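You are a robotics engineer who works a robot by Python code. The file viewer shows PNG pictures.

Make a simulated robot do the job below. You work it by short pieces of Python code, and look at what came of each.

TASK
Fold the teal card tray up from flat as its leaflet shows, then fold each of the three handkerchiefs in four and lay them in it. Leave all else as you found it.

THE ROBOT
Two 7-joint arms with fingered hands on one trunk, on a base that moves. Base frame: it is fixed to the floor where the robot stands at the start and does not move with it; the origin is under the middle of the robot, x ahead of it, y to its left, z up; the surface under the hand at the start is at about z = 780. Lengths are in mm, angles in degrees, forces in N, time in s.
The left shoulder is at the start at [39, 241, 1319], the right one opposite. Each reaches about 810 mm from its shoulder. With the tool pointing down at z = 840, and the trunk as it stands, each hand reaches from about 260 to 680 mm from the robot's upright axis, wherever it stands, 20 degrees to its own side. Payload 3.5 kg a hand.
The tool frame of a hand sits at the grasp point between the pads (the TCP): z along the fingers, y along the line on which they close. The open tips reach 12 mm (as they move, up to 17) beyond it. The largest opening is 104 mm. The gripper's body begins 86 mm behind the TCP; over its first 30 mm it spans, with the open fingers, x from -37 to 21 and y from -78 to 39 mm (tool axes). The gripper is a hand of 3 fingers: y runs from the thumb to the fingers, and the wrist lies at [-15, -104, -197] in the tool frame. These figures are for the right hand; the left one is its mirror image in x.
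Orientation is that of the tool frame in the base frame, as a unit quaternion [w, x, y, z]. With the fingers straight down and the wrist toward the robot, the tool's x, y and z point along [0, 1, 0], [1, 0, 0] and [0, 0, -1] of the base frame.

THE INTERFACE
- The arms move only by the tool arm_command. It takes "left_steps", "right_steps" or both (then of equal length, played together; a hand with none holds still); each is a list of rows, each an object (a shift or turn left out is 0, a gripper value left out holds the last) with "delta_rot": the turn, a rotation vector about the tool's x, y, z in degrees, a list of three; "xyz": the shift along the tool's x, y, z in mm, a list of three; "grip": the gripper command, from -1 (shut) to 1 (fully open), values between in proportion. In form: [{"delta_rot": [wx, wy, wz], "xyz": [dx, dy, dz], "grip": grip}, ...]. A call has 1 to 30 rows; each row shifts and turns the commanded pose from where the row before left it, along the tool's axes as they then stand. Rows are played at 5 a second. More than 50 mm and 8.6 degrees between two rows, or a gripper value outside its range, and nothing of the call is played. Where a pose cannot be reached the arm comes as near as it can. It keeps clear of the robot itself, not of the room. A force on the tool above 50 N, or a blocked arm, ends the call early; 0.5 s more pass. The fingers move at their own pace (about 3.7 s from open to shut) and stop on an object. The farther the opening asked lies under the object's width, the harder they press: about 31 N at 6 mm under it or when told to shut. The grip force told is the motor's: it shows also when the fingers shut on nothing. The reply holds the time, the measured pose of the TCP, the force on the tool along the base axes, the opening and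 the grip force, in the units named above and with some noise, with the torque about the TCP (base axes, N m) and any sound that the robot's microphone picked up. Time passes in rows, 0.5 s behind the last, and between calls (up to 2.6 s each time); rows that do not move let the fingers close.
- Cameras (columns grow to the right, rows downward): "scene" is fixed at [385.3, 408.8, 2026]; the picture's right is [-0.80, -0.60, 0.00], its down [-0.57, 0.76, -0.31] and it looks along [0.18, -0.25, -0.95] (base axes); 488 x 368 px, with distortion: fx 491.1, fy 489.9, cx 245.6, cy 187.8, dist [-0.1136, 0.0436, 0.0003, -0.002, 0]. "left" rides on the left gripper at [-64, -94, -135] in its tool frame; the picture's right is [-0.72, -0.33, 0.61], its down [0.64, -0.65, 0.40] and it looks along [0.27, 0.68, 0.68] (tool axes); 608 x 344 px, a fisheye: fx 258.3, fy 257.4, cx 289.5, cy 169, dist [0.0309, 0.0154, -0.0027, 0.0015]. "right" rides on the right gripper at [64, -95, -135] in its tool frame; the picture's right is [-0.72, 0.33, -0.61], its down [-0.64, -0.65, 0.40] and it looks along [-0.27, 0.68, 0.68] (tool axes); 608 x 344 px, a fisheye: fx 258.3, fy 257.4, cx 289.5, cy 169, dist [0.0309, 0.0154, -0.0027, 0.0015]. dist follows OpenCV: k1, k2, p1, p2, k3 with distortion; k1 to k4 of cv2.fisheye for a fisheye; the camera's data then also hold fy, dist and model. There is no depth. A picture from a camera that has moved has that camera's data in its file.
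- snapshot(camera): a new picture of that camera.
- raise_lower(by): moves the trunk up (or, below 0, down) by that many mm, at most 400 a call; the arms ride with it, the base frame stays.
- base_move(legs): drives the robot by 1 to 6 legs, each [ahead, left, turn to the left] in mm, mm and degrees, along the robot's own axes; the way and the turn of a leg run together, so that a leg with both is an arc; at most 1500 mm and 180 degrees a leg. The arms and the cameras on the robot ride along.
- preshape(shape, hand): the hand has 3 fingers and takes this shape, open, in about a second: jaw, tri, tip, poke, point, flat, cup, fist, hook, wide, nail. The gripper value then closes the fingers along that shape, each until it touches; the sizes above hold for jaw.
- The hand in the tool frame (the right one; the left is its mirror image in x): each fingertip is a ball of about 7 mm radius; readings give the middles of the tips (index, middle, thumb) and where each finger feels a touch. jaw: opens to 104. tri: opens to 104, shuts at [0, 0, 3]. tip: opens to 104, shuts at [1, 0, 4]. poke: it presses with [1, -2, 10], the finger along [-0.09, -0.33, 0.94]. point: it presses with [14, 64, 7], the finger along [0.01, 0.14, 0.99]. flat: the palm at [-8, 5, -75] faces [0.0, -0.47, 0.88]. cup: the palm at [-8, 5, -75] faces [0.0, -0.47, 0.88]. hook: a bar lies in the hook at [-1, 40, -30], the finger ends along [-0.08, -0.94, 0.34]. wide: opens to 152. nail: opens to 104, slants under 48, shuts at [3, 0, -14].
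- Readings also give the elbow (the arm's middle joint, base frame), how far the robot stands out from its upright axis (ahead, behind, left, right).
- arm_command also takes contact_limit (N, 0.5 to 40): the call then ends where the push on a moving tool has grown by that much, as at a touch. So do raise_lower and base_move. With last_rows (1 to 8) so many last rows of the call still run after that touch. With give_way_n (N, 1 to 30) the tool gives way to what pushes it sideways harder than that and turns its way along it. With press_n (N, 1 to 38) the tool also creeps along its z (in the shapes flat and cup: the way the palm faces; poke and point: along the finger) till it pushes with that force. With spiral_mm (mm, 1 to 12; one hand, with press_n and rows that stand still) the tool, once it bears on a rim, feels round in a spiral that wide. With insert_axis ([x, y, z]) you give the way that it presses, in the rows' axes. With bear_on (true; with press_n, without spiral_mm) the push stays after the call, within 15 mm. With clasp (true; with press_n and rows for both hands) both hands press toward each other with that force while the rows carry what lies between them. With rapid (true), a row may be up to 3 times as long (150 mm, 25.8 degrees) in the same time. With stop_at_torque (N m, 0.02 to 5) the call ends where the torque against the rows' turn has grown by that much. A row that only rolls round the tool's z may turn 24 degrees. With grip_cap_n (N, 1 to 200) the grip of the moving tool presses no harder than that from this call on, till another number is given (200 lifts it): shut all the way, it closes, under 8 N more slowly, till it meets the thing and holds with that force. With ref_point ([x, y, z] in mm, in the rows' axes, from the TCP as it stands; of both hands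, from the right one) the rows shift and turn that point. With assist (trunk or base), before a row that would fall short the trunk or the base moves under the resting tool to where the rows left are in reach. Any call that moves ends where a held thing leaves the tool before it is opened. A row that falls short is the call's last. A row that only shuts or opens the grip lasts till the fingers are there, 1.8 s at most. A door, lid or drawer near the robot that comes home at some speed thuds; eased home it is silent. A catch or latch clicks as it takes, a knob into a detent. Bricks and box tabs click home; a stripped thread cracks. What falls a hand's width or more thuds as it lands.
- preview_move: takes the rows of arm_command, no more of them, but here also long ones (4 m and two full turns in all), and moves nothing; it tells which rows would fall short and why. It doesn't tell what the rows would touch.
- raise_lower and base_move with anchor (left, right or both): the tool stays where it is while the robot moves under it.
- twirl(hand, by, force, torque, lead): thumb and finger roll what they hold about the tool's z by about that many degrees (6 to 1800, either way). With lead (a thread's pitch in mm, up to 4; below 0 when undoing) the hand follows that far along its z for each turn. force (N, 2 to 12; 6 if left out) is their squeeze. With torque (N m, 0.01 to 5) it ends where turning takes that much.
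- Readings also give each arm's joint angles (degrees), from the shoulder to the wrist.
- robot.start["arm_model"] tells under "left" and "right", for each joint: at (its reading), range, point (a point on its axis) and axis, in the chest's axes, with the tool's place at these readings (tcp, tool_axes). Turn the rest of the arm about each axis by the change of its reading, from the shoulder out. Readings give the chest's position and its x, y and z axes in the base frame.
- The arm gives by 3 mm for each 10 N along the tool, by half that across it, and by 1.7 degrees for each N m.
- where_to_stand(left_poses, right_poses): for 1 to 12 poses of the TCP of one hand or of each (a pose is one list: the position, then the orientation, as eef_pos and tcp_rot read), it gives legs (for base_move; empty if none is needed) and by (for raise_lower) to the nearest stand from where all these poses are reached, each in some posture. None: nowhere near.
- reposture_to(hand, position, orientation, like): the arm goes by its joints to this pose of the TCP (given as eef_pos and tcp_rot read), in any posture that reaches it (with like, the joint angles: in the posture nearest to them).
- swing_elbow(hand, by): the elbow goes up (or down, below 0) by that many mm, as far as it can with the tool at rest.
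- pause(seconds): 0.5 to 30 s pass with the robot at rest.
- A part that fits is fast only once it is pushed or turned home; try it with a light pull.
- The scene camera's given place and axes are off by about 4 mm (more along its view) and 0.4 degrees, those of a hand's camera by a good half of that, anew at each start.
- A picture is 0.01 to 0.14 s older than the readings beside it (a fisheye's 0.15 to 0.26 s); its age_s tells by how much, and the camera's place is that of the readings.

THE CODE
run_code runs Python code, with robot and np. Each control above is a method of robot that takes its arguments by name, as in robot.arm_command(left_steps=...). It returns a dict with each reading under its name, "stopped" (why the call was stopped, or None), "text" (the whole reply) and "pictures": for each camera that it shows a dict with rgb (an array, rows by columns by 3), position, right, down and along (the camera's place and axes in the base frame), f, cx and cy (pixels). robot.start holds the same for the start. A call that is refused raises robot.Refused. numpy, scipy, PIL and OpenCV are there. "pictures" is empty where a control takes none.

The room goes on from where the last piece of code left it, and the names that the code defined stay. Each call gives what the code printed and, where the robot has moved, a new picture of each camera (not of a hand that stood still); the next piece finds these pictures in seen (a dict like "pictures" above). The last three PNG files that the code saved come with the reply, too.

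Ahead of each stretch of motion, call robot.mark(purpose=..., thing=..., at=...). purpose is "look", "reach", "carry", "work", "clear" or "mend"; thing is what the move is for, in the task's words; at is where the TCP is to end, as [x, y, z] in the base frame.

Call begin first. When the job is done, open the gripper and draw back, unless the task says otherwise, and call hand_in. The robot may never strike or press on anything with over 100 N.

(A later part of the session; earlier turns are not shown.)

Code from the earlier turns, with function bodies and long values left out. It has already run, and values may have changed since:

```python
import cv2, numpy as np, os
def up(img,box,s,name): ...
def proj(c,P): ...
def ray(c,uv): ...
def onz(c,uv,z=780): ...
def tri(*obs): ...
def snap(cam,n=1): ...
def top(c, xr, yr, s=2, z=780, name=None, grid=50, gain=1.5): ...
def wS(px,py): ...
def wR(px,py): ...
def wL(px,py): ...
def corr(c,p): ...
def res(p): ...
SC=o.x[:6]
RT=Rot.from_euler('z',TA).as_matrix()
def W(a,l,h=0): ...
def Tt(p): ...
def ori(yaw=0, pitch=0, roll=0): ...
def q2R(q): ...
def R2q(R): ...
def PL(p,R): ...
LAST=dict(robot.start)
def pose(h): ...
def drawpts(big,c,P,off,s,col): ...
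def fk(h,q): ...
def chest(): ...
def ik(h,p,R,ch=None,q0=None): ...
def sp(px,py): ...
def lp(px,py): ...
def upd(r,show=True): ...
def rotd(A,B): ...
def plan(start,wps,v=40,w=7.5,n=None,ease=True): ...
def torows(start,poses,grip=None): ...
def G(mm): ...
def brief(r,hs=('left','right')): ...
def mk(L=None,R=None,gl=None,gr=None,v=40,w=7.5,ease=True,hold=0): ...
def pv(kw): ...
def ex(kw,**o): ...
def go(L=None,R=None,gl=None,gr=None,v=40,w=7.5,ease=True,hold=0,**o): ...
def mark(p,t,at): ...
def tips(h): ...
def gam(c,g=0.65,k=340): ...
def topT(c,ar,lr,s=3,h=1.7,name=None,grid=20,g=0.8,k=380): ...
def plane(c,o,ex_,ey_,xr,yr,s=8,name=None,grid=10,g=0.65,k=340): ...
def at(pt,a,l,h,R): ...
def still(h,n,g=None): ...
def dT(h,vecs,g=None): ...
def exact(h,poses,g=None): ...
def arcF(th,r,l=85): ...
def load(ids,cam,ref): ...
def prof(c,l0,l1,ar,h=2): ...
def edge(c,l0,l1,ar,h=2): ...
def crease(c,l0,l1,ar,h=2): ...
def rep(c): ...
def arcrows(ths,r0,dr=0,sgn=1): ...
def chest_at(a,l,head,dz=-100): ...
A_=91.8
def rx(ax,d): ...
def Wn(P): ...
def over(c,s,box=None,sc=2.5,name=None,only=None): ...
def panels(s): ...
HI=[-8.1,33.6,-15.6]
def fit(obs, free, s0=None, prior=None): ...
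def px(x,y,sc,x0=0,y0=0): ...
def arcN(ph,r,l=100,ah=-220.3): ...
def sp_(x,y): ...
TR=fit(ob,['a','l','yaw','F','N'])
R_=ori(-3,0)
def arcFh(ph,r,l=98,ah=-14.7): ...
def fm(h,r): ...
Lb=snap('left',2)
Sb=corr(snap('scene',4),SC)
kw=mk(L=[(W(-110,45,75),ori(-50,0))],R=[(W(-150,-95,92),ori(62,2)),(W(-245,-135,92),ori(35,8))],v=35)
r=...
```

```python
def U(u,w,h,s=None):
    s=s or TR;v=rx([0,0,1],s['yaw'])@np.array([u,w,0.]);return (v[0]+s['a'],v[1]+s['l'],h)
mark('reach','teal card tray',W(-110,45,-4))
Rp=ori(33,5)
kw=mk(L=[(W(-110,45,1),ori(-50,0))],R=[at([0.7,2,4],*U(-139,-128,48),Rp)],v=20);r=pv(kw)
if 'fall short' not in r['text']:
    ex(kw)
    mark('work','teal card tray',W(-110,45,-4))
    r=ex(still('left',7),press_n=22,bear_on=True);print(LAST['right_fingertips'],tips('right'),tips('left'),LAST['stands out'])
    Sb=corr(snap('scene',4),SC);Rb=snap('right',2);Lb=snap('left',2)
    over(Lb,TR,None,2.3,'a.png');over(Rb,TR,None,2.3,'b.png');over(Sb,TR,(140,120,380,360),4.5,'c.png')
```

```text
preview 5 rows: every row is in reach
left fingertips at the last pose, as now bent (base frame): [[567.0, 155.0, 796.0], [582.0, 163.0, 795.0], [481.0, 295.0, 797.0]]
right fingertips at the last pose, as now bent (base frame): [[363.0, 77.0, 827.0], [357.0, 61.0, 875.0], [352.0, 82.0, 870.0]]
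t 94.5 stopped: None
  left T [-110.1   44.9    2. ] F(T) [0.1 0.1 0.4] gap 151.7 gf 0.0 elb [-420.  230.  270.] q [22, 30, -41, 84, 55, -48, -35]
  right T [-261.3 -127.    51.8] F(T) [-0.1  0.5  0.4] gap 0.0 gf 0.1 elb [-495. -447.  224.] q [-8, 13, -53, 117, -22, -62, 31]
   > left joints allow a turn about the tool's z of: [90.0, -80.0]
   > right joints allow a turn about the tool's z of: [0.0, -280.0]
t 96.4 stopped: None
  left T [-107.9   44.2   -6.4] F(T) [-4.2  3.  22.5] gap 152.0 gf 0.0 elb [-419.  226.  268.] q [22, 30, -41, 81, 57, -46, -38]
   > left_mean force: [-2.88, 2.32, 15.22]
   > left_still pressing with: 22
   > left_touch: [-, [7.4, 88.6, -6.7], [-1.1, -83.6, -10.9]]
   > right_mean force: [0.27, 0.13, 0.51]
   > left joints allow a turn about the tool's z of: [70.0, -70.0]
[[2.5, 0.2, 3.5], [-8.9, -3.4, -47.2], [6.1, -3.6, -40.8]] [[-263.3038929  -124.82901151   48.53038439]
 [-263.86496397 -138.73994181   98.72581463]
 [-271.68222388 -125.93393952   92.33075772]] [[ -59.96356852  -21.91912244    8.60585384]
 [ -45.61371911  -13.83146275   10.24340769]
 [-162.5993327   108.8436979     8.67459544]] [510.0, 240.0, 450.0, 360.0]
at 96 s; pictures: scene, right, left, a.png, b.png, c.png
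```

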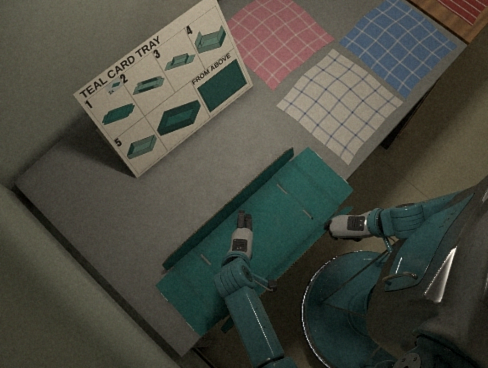

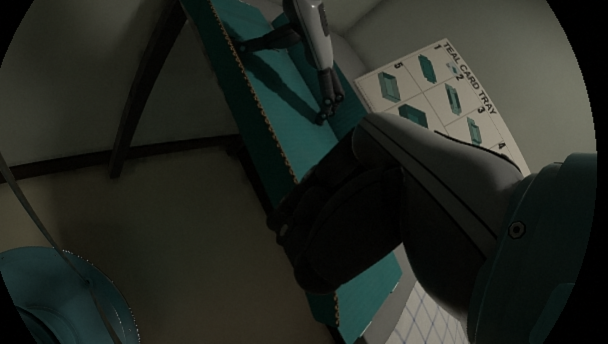

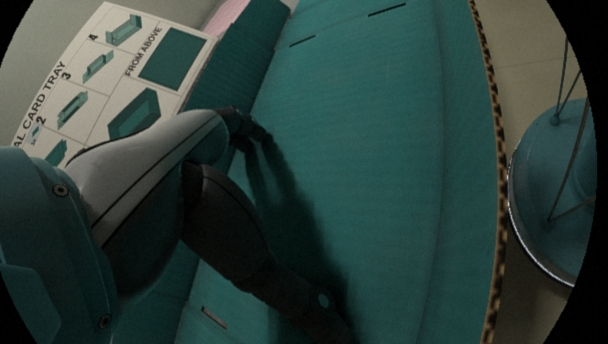

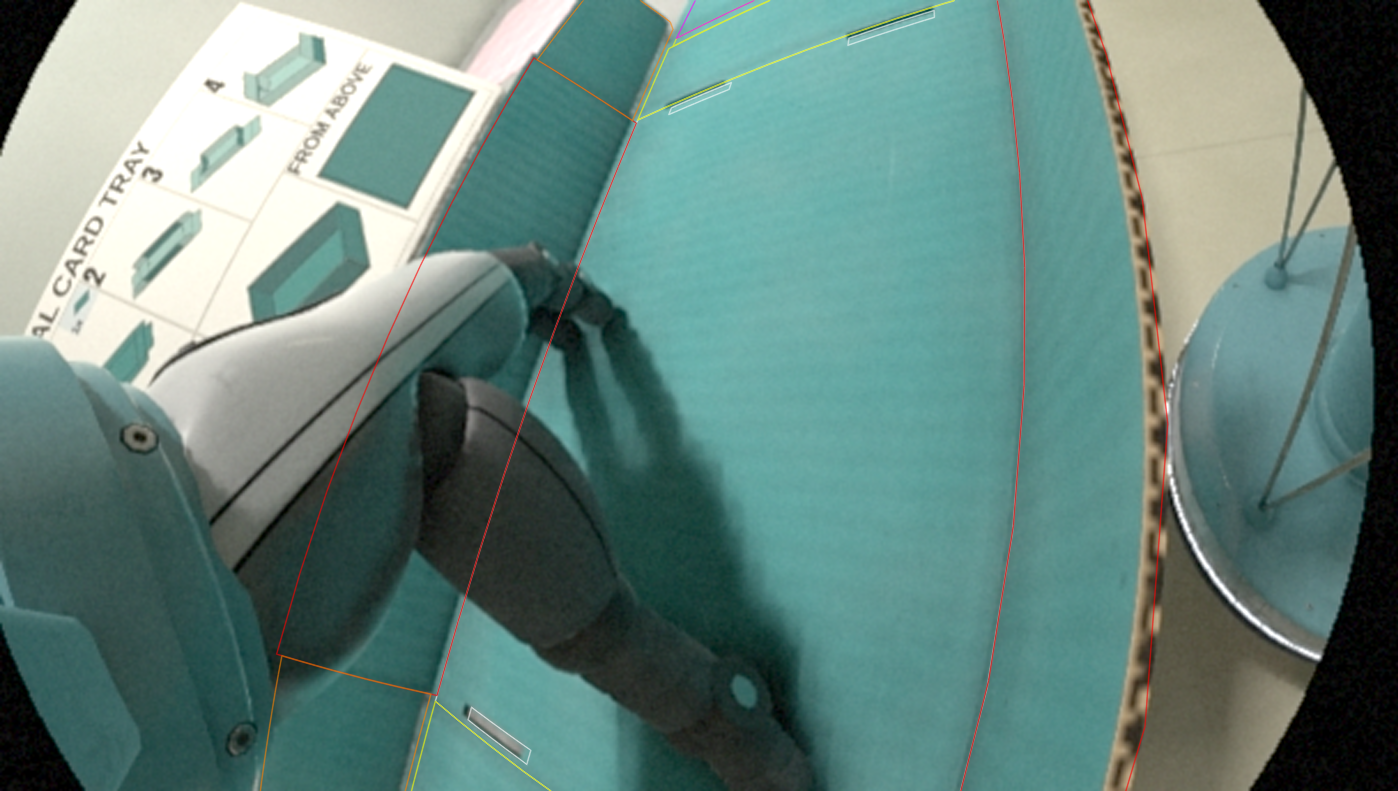

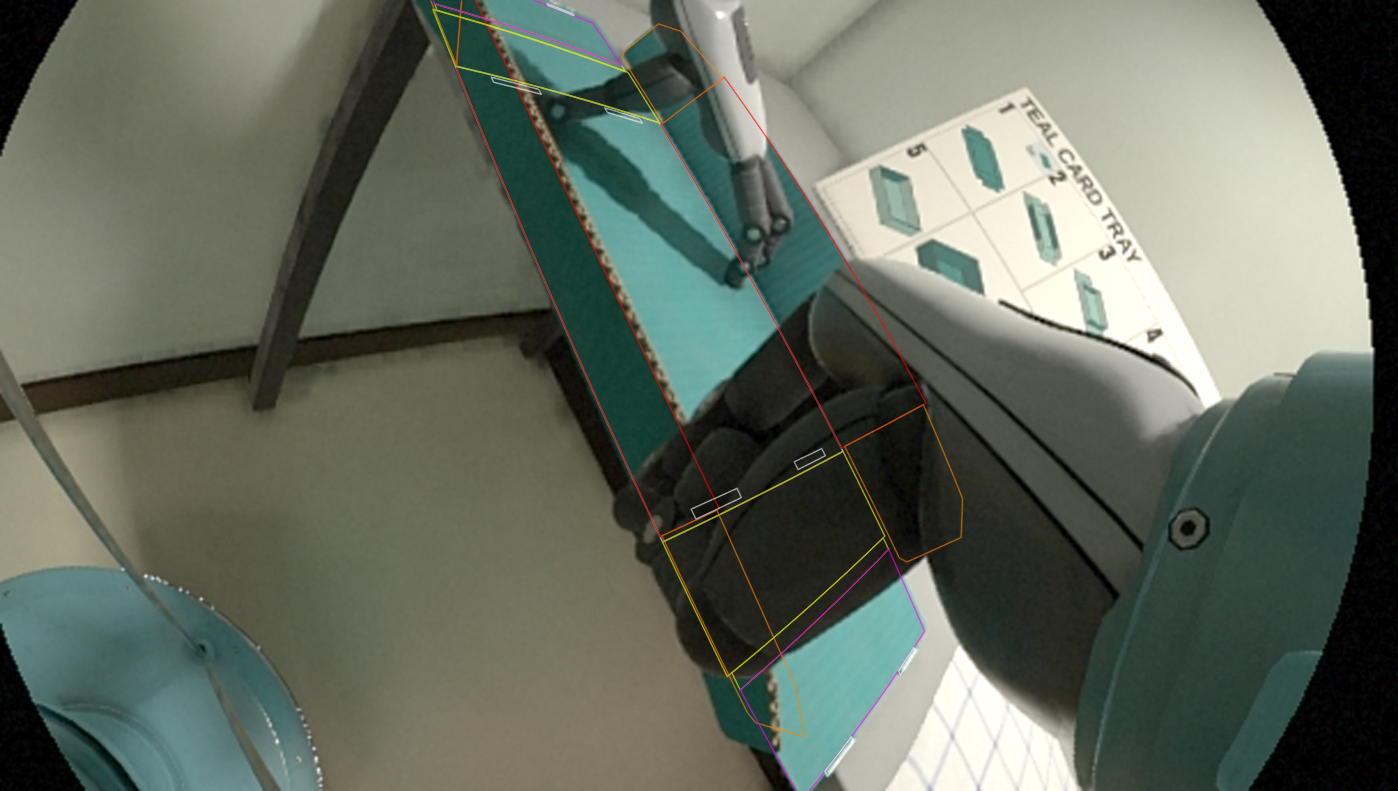

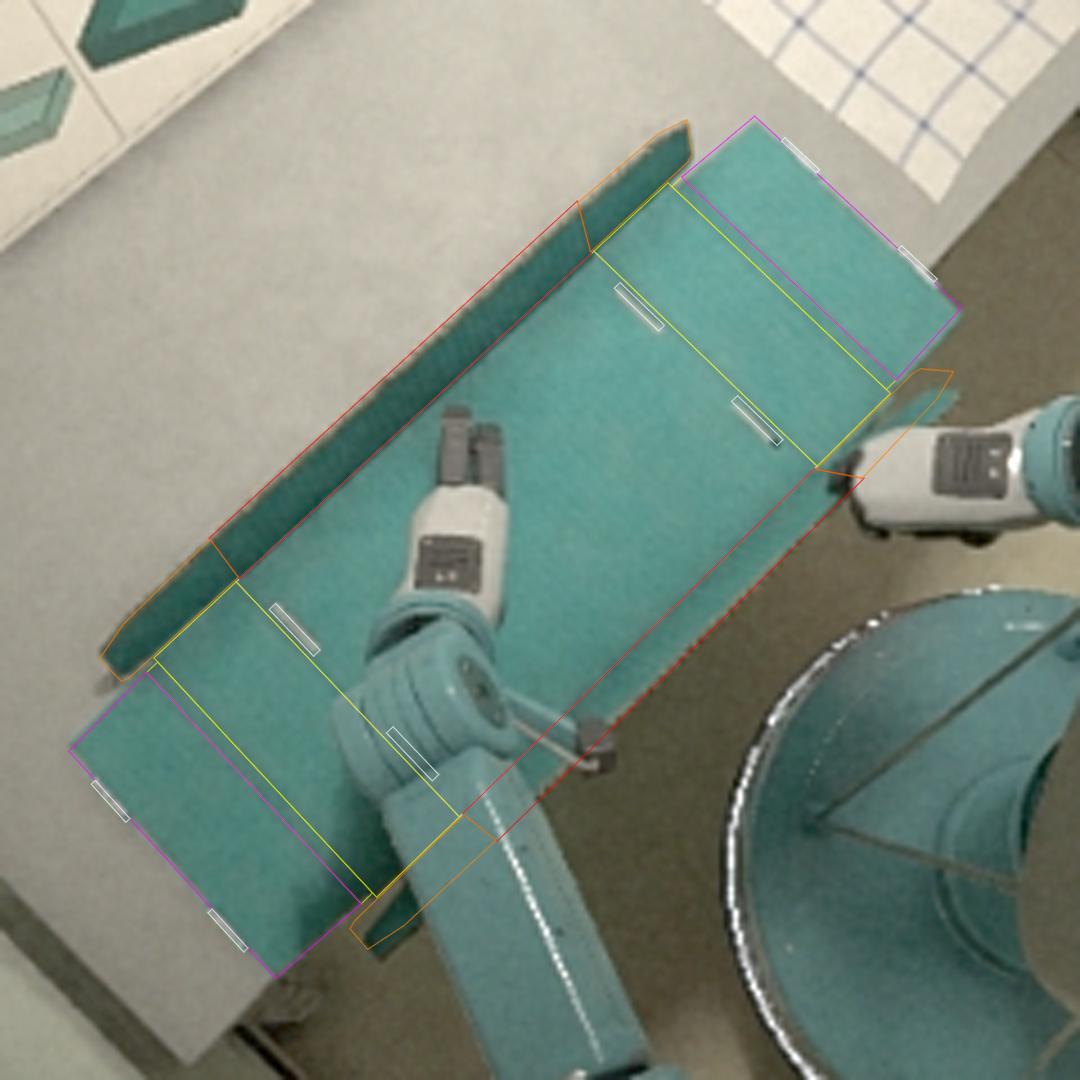

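```python
PK=[2.5,0.2,3.5]
def earpt(sa,sl,ph,r=62,h=47,lean=10):
    return U(sa*(A_+lean-r*np.sin(np.radians(ph))),sl*(141.3+r*np.cos(np.radians(ph))),h)
pts=[U(-125,-127,47),U(-106,-126,47),U(-90,-125,47),U(-88,-126,47),U(-98,-135,47),U(-108,-160,47),U(-106,-188,47)]+[earpt(-1,-1,p) for p in(12,28,44,60,76,92,106,118,126,128,128,128)]
ps=[at(PK,*p,Rp) for p in pts]
kw=exact('right',ps);r=pv(kw)
if 'fall short' not in r['text']:
    mark('work','teal card tray',ps[-1][0])
    r=ex(kw);print(tips('right')[0],ps and U(0,0,0))
    Sb=corr(snap('scene',4),SC);Rb=snap('right',2);Lb=snap('left',2)
    TR.update(N=76,NR=135,NL=-10)
    over(Lb,TR,None,2.3,'a.png');over(Rb,TR,None,2.3,'b.png');over(Sb,TR,(140,120,380,360),4.5,'c.png')
```

```text
preview 19 rows: every row is in reach
right fingertips at the last pose, as now bent (base frame): [[450.0, 86.0, 827.0], [448.0, 71.0, 877.0], [443.0, 85.0, 871.0]]
t 101.4 stopped: None
  right T [-169.6 -106.3   50.3] F(T) [-1.3  0.1 -0.2] gap 0.0 gf 0.0 elb [-415. -417.  220.] q [7, 9, -50, 104, -10, -62, 28]
   > left_mean force: [-2.58, 1.61, 21.56]
   > left_still pressing with: 22
   > left_touch: [-, [8.1, 87.9, -6.6], [0.2, -84.2, -10.8]]
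   > right_mean force: [-0.53, 0.33, -0.03]
   > right_touch: [[7.9, 0.5, 4.3], -, -]
   > right joints allow a turn about the tool's z of: [20.0, -220.0]
[-169.49819648 -103.78049681   47.11675317] (np.float64(-113.5), np.float64(-4.285891144002824), 0)
at 101 s; pictures: scene, right, a.png, b.png, c.png
```

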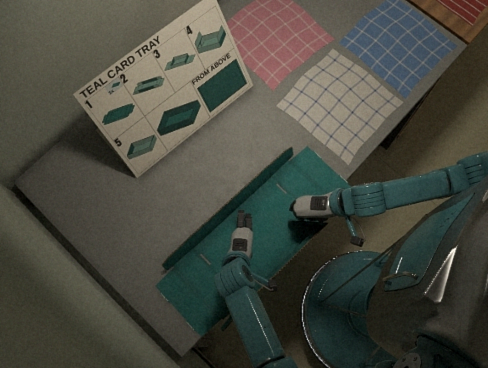

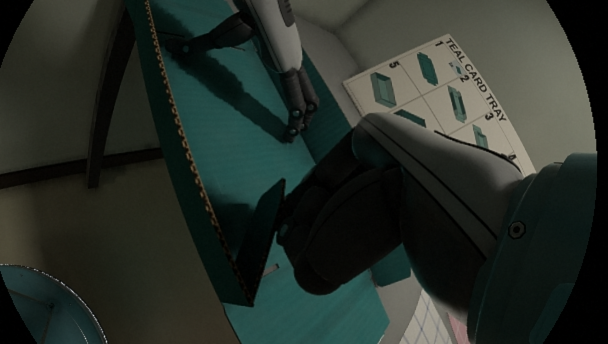

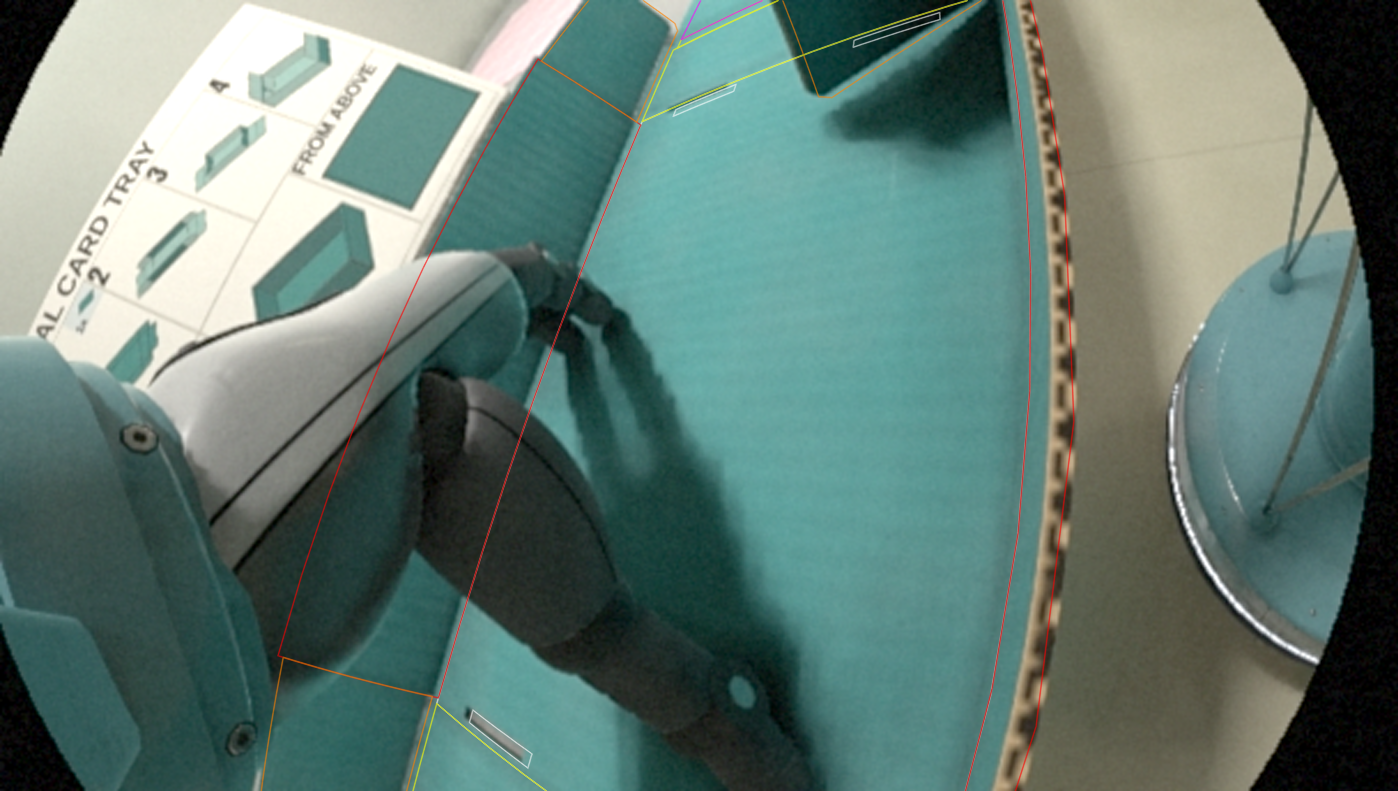

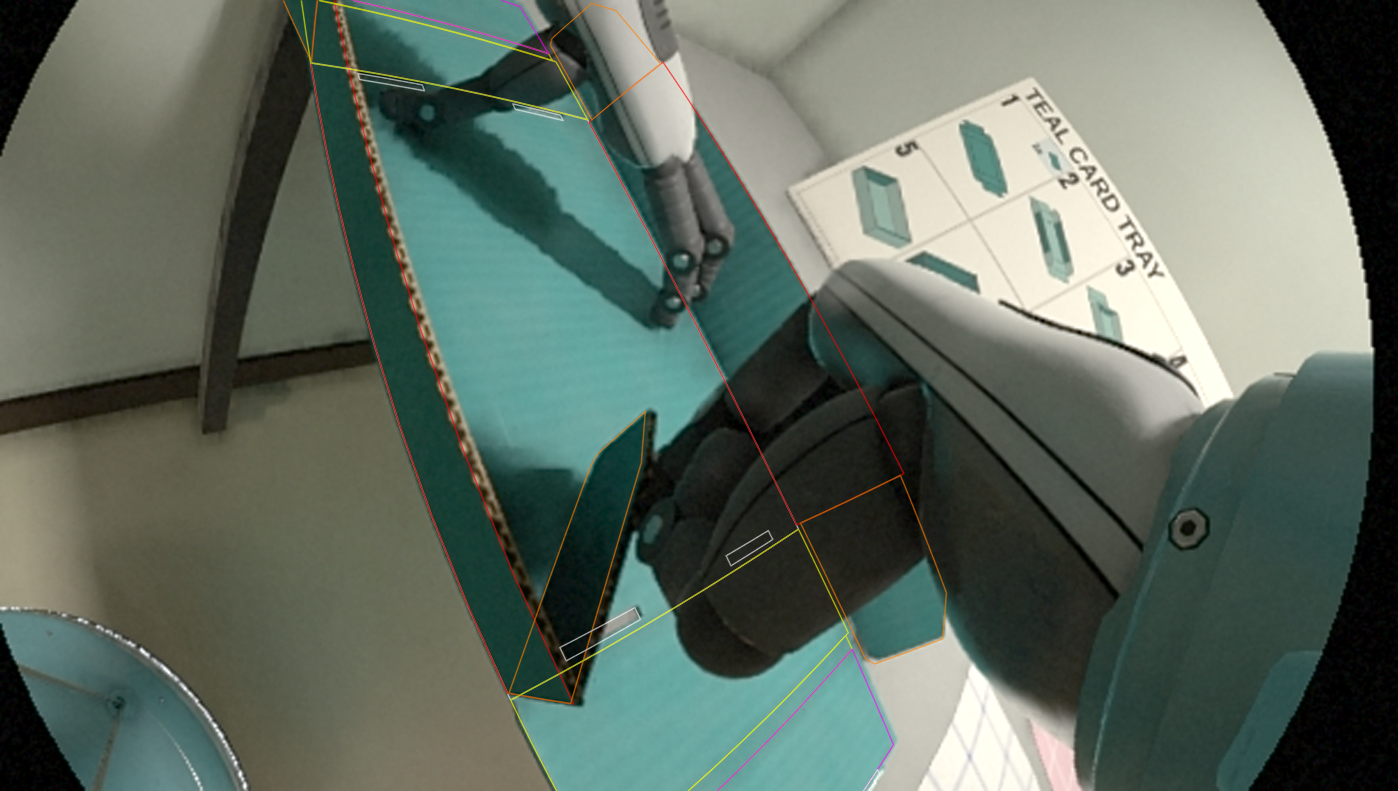

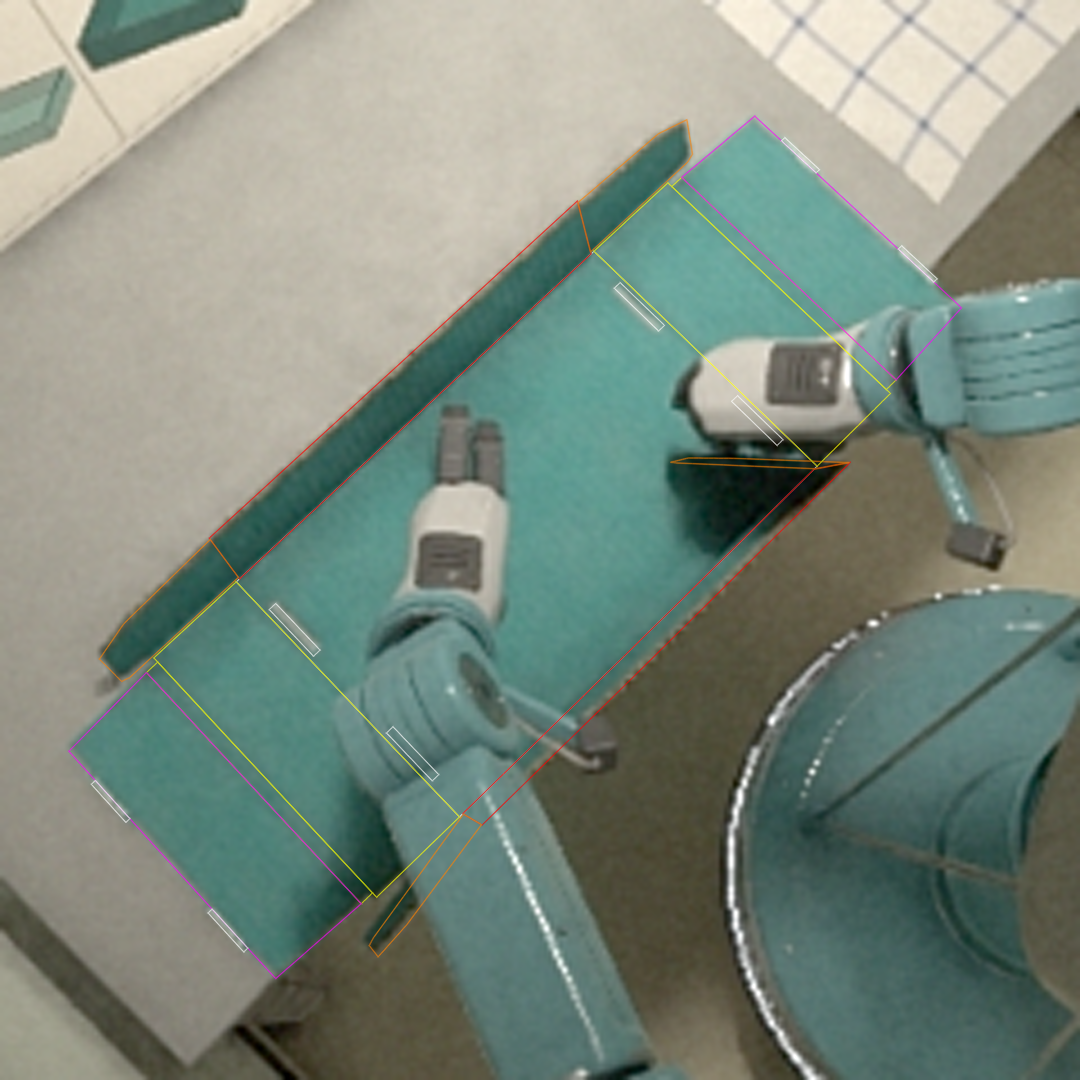

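```python
cmd=ps[-1]
ps=[at(PK,*earpt(-1,-1,p),Rp) for p in(133,138,143,147,147)]
r=ex({'right_steps':torows(cmd,ps)},contact_limit=3);print(tips('right')[0])
Rb=snap('right',2);TR.update(NR=155);over(Rb,TR,None,2.3,'a.png')
Rq=ori(20,5)
mark('reach','teal card tray',at(PK,*U(124,-200,47),Rq)[0])
ps=[at(PK,*earpt(-1,-1,p),Rp) for p in(138,124,108,92,78,64)]
ps+=plan(ps[-1],[at(PK,*U(-20,-190,62),ori(31,5)),at(PK,*U(60,-200,80),ori(25,5)),at(PK,*U(112,-201,76),ori(21,5)),at(PK,*U(126,-201,47),Rq)],v=35)
kw=exact('right',ps);r=pv(kw)
if 'fall short' not in r['text']:
    r=ex(kw)
    Sb=corr(snap('scene',4),SC);Rb=snap('right',2);Lb=snap('left',2)
    TR.update(NR=82)
    over(Rb,TR,None,2.3,'b.png');over(Sb,TR,(140,120,380,360),4.5,'c.png')
```

```text
t 102.9 stopped: None
  right T [-183.8  -91.9   49.8] F(T) [-0.1 -0.1  0. ] gap 0.0 gf 0.1 elb [-425. -406.  219.] q [6, 7, -51, 104, -13, -62, 29]
   > left_still pressing with: 22
   > left_touch: [-, [7.9, 87.2, -6.4], [-0.4, -83.6, -10.6]]
   > right_touch: [[8.3, -2.1, 4.9], -, -]
   > right joints allow a turn about the tool's z of: [10.0, -230.0]
[-184.72235758  -90.50547222   46.58581073]
preview 13 rows: every row is in reach
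right fingertips at the last pose, as now bent (base frame): [[610.0, -41.0, 828.0], [605.0, -53.0, 878.0], [603.0, -38.0, 872.0]]
t 106.0 stopped: None
  right T [   2.4 -213.4   51.1] F(T) [-0.4  1.1  0.4] gap 0.0 gf 0.2 elb [-326. -441.  249.] q [24, 15, -37, 85, 7, -54, 25]
   > left_still pressing with: 22
   > left_touch: [-, [8.2, 87.5, -6.8], [-0.2, -83.8, -10.7]]
   > right joints allow a turn about the tool's z of: [50.0, -100.0]
at 106 s; pictures: scene, right, a.png, b.png, c.png
```

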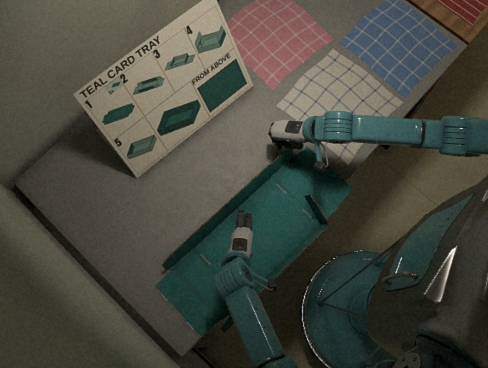

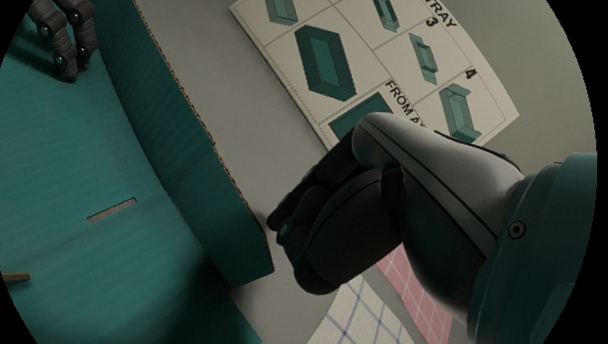

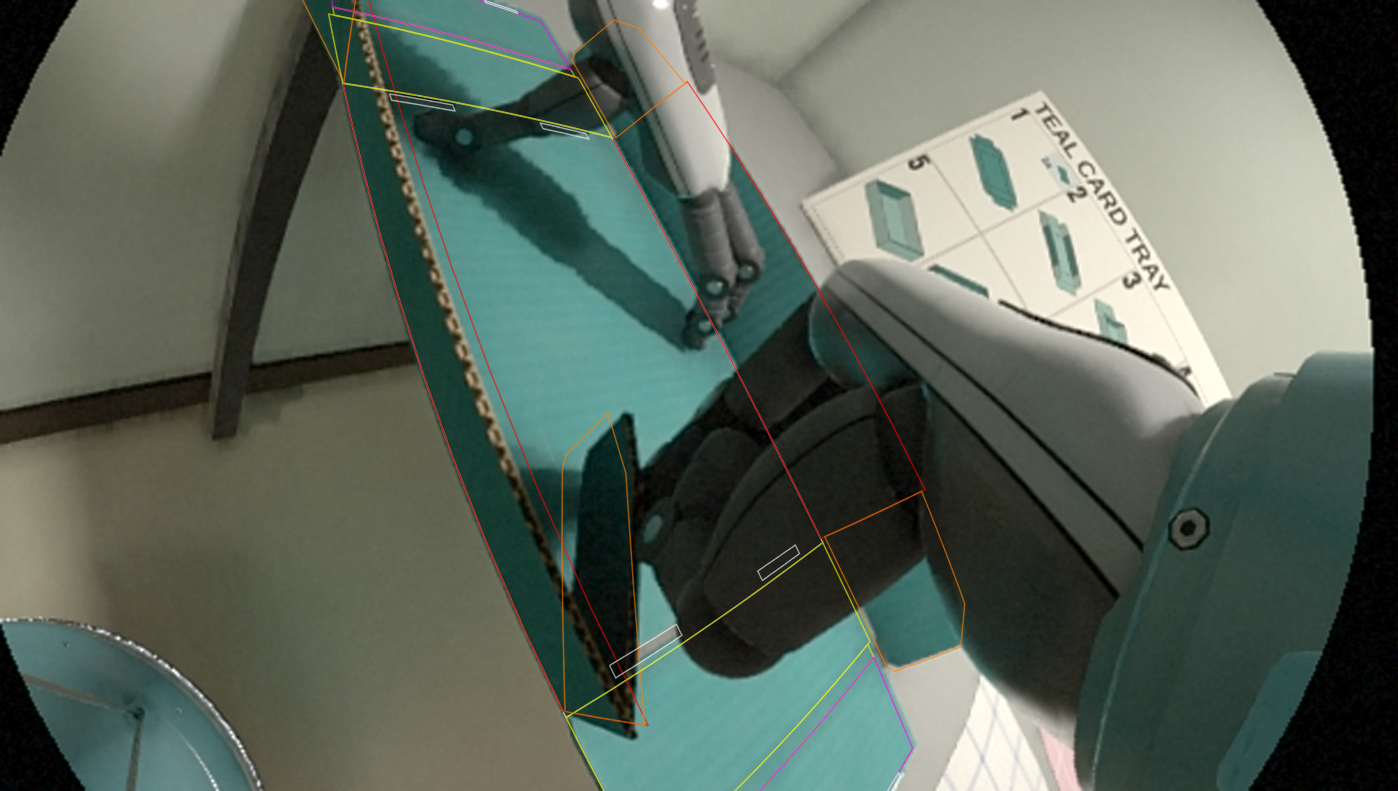

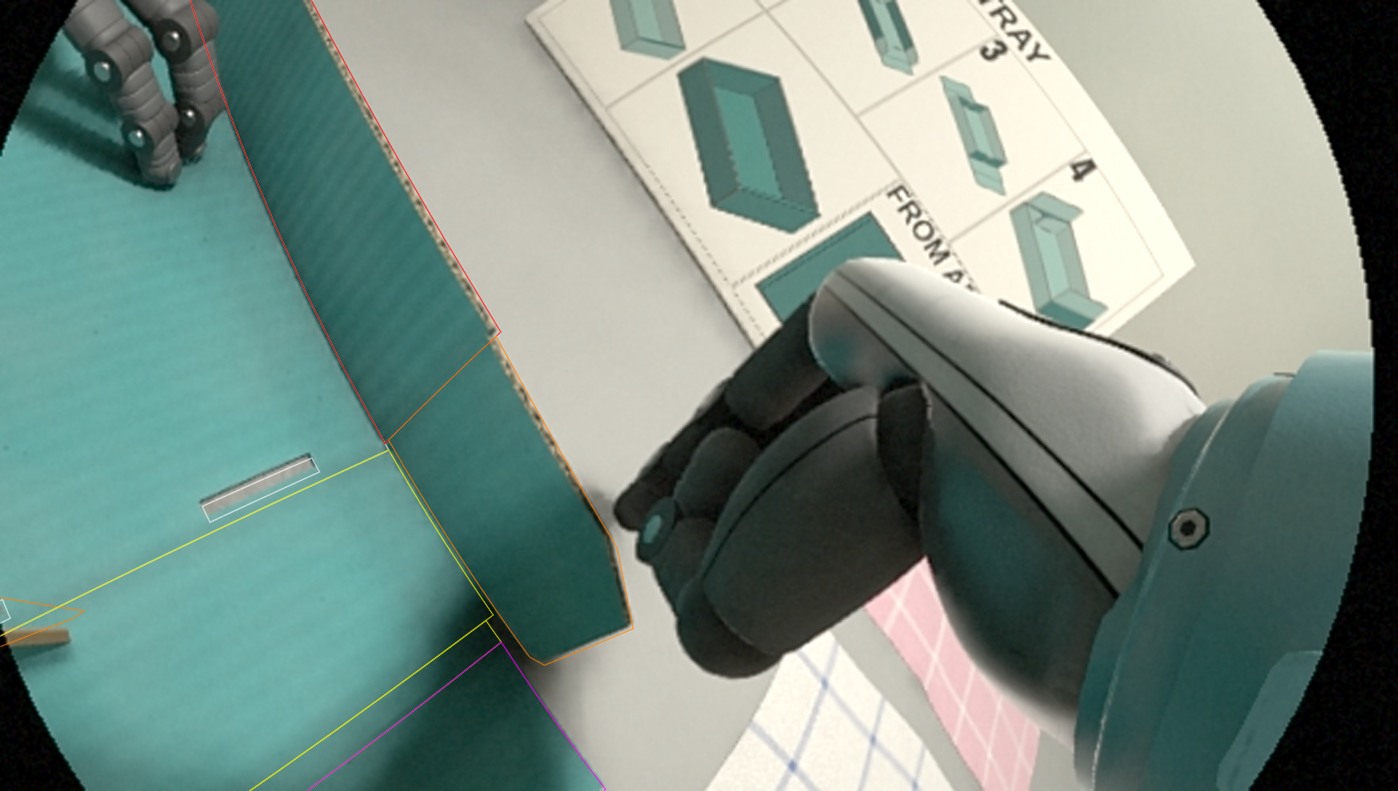

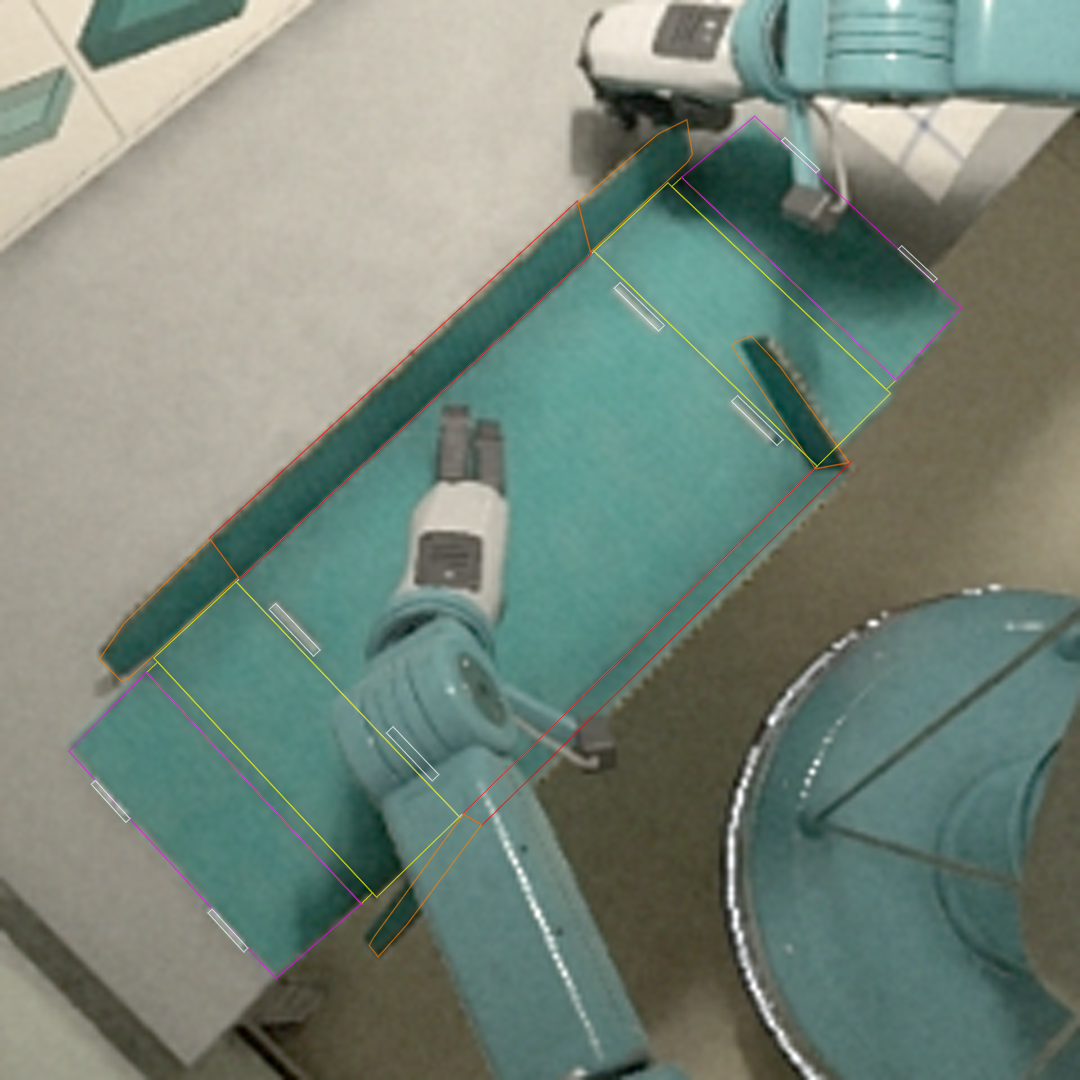

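```python
phs=[-10,4,20,36,52,68,84,98,111,122,131,138,138]
hs=np.interp(phs,[0,70,138],[47,50,40])
ps=[at(PK,*earpt(1,-1,p,h=h_),Rq) for p,h_ in zip(phs,hs)]
ps+=[at(PK,*earpt(1,-1,p,h=h_),Rq) for p,h_ in zip([128,114,98,82,68,60],[39,39,40,42,46,55])]
kw=exact('right',ps);r=pv(kw)
if 'fall short' not in r['text']:
    mark('work','teal card tray',ps[12][0])
    r=ex(kw)
    mark('reach','teal card tray',at(PK,*U(-132,-120,50),Rp)[0])
    go(R=[at(PK,*U(30,-178,84),ori(24,5)),at(PK,*U(-60,-165,92),ori(29,5)),at(PK,*U(-122,-130,80),Rp),at(PK,*U(-134,-120,50),Rp)],v=35)
    Sb=corr(snap('scene',4),SC);Rb=snap('right',2);Lb=snap('left',2)
    TR.update(NR=80,FR=78,N=70)
    over(Lb,TR,None,2.3,'a.png');over(Rb,TR,None,2.3,'b.png');over(Sb,TR,(140,120,380,360),4.5,'c.png')
```

```text
preview 19 rows: every row is in reach
right fingertips at the last pose, as now bent (base frame): [[538.0, 0.0, 836.0], [532.0, -13.0, 886.0], [530.0, 2.0, 880.0]]
t 110.3 stopped: None
  right T [ -75.  -181.5   59.1] F(T) [-1.3  1.  -0.4] gap 0.0 gf 0.1 elb [-369. -445.  234.] q [15, 15, -42, 100, -3, -62, 34]
   > left_still pressing with: 22
   > left_touch: [-, [8.1, 86.4, -6.2], [0.0, -84.1, -11.4]]
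   > right joints allow a turn about the tool's z of: [40.0, -160.0]
t 112.4 stopped: None
  right T [-252.3 -119.    53.5] F(T) [-0.3  0.9 -0.3] gap 0.0 gf 0.1 elb [-465. -448.  222.] q [-2, 14, -57, 115, -20, -65, 35]
   > left_still pressing with: 22
   > left_touch: [-, [8.3, 86.5, -5.4], [-0.1, -84.0, -11.6]]
   > right joints allow a turn about the tool's z of: [0.0, -270.0]
at 112 s; pictures: scene, right, a.png, b.png, c.png
```

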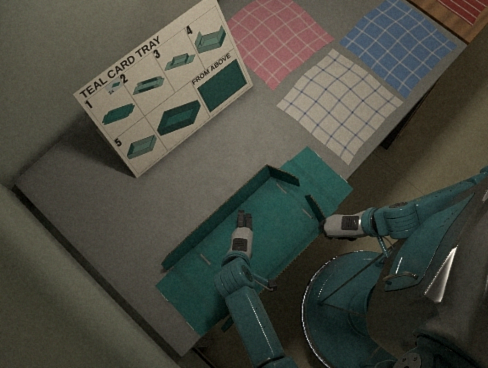

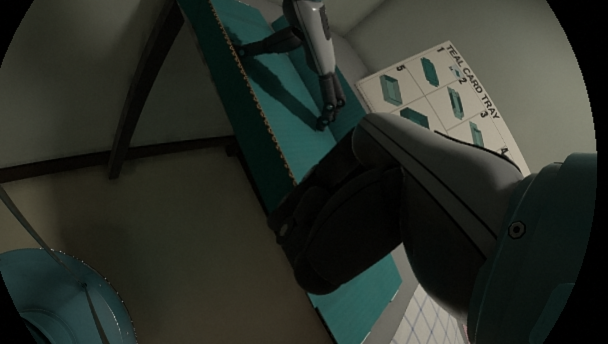

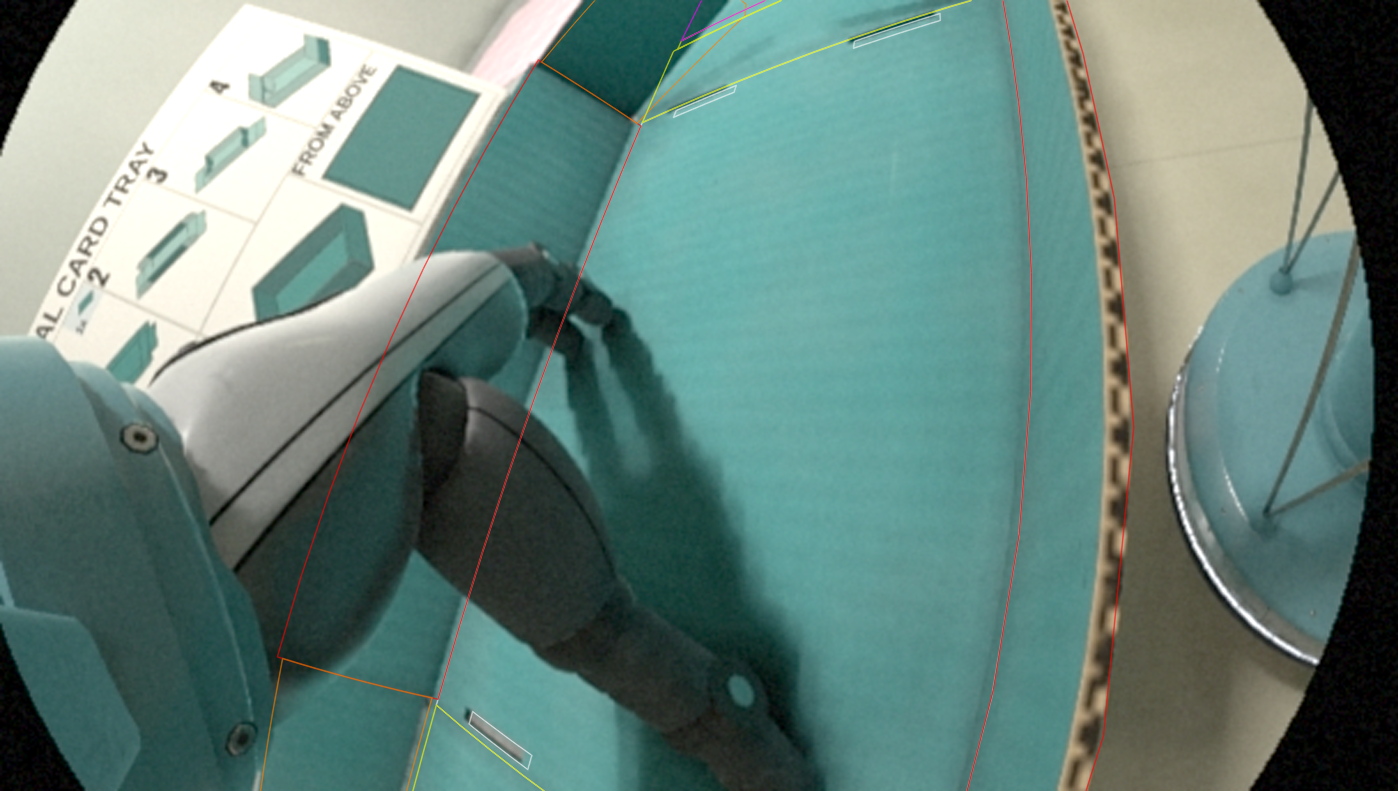

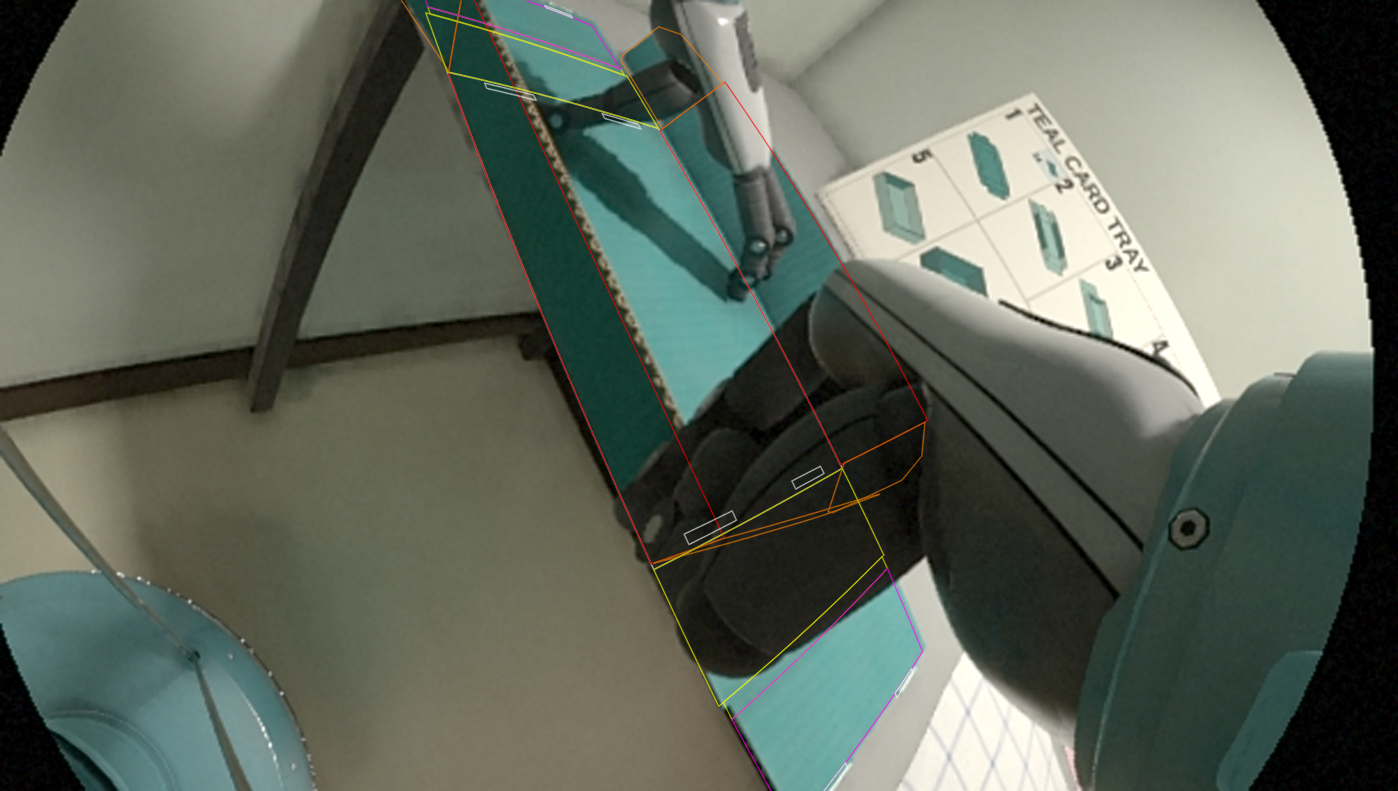

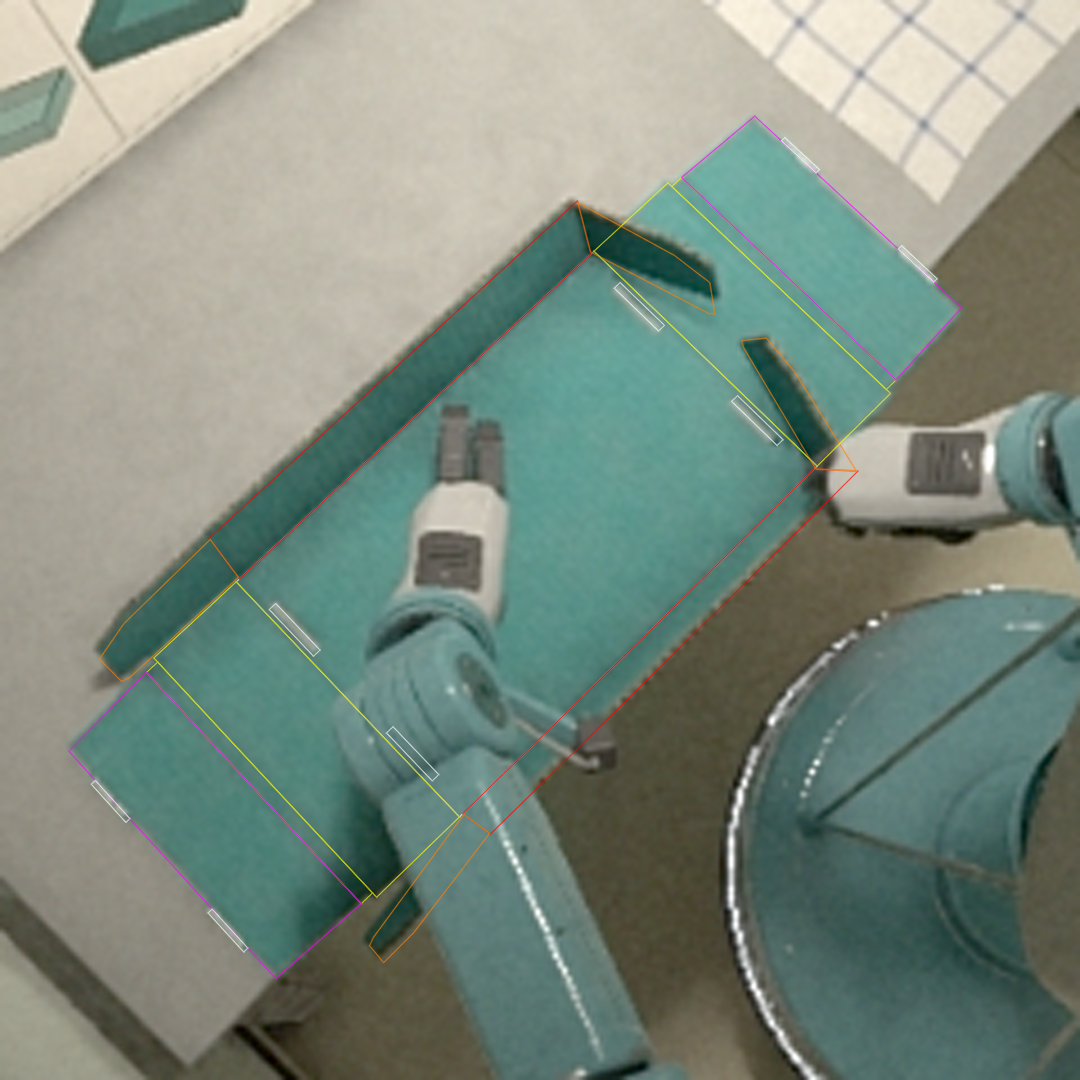

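```python
TR.update(F=73.5,FR=72,NR=79,N=76)
mark('work','teal card tray',at(PK,*U(-103,-120,50),Rp)[0])
ps=[at(PK,*U(u,-120,50),Rp) for u in(-122,-111,-103,-103,-112,-124)]
Re=ori(68,45)
ps+=plan(ps[-1],[(W(-262,-170,56),ori(42,15)),(W(-232,-268,48),Re)],v=35)
kw=exact('right',ps);r=pv(kw)
if 'fall short' not in r['text']:
    ex({'right_steps':kw['right_steps'][:6]})
    mark('reach','teal card tray',W(-232,-268,48))
    ex({'right_steps':kw['right_steps'][6:]})
    r=upd(robot.preshape(shape='jaw',hand='right'),False)
```

```text
preview 15 rows: every row is in reach
right fingertips at the last pose, as now bent (base frame): [[371.0, -67.0, 826.0], [362.0, -107.0, 858.0], [352.0, -96.0, 854.0]]
t 114.1 stopped: None
  right T [-242.5 -120.    53.7] F(T) [-0.2  0.4  0.4] gap 0.0 gf 0.1 elb [-461. -448.  222.] q [-2, 14, -55, 115, -18, -64, 34]
   > left_still pressing with: 22
   > left_touch: [-, [8.0, 86.9, -5.6], [-0.6, -83.5, -11.6]]
   > right joints allow a turn about the tool's z of: [10.0, -270.0]
t 116.4 stopped: None
  right T [-231.6 -268.1   47.6] F(T) [0.  3.4 0.7] gap 0.0 gf 0.0 elb [-473. -594.  292.] q [-12, 43, -34, 92, -24, 38, 41]
   > left_still pressing with: 22
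   > left_touch: [-, [8.1, 87.9, -6.4], [0.3, -85.0, -10.7]]
   > right joints allow a turn about the tool's z of: [110.0, -200.0]
at 117 s; pictures: scene, right
```

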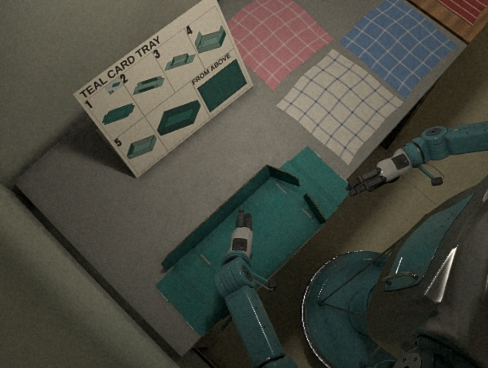

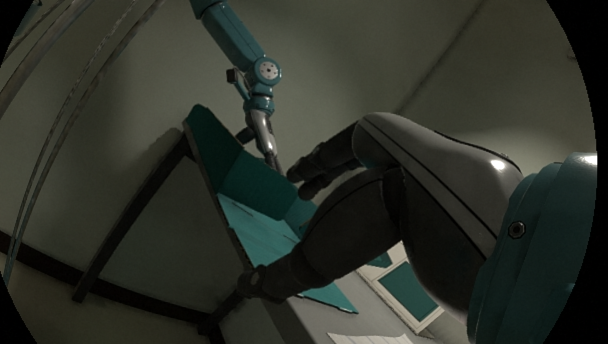

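```python
JT=[0,-32.5,3.]
mark('reach','teal card tray',at(JT,-201,-264,-19,Re)[0])
kw=mk(R=[at(JT,-222,-302,0,Re),at(JT,-214,-298,-19,Re)],gr=G(50),v=6);r=pv(kw)
if 'fall short' not in r['text']:
    ex(kw);print(LAST['right_fingertips'],tips('right'))
    Sb=corr(snap('scene',4),SC);Rb=snap('right',3)
    over(Rb,TR,None,2.3,'b.png');over(Sb,TR,(140,120,380,360),4.5,'c.png')
```

```text
preview 10 rows: every row is in reach
right fingertips at the last pose, as now bent (base frame): [[411.0, -44.0, 825.0], [426.0, -51.0, 825.0], [377.0, -120.0, 743.0]]
t 119.7 stopped: None
  right T [-206.  -278.6    6.2] F(T) [-0.1  3.   0.6] gap 49.7 gf 0.0 elb [-449. -567.  270.] q [-5, 38, -36, 76, -25, 47, 40]
   > left_still pressing with: 22
   > left_touch: [-, [8.2, 86.6, -6.0], [-0.3, -84.1, -11.0]]
   > right joints allow a turn about the tool's z of: [120.0, -200.0]
[[6.5, 32.1, 3.4], [-10.5, 32.3, 4.2], [-0.1, -33.0, 2.3]] [[-202.53343633 -252.97154456   26.55542447]
 [-186.5253893  -258.73305803   26.0785673 ]
 [-214.19747227 -298.68731687  -18.79651515]]
at 120 s; pictures: scene, right, b.png, c.png
```

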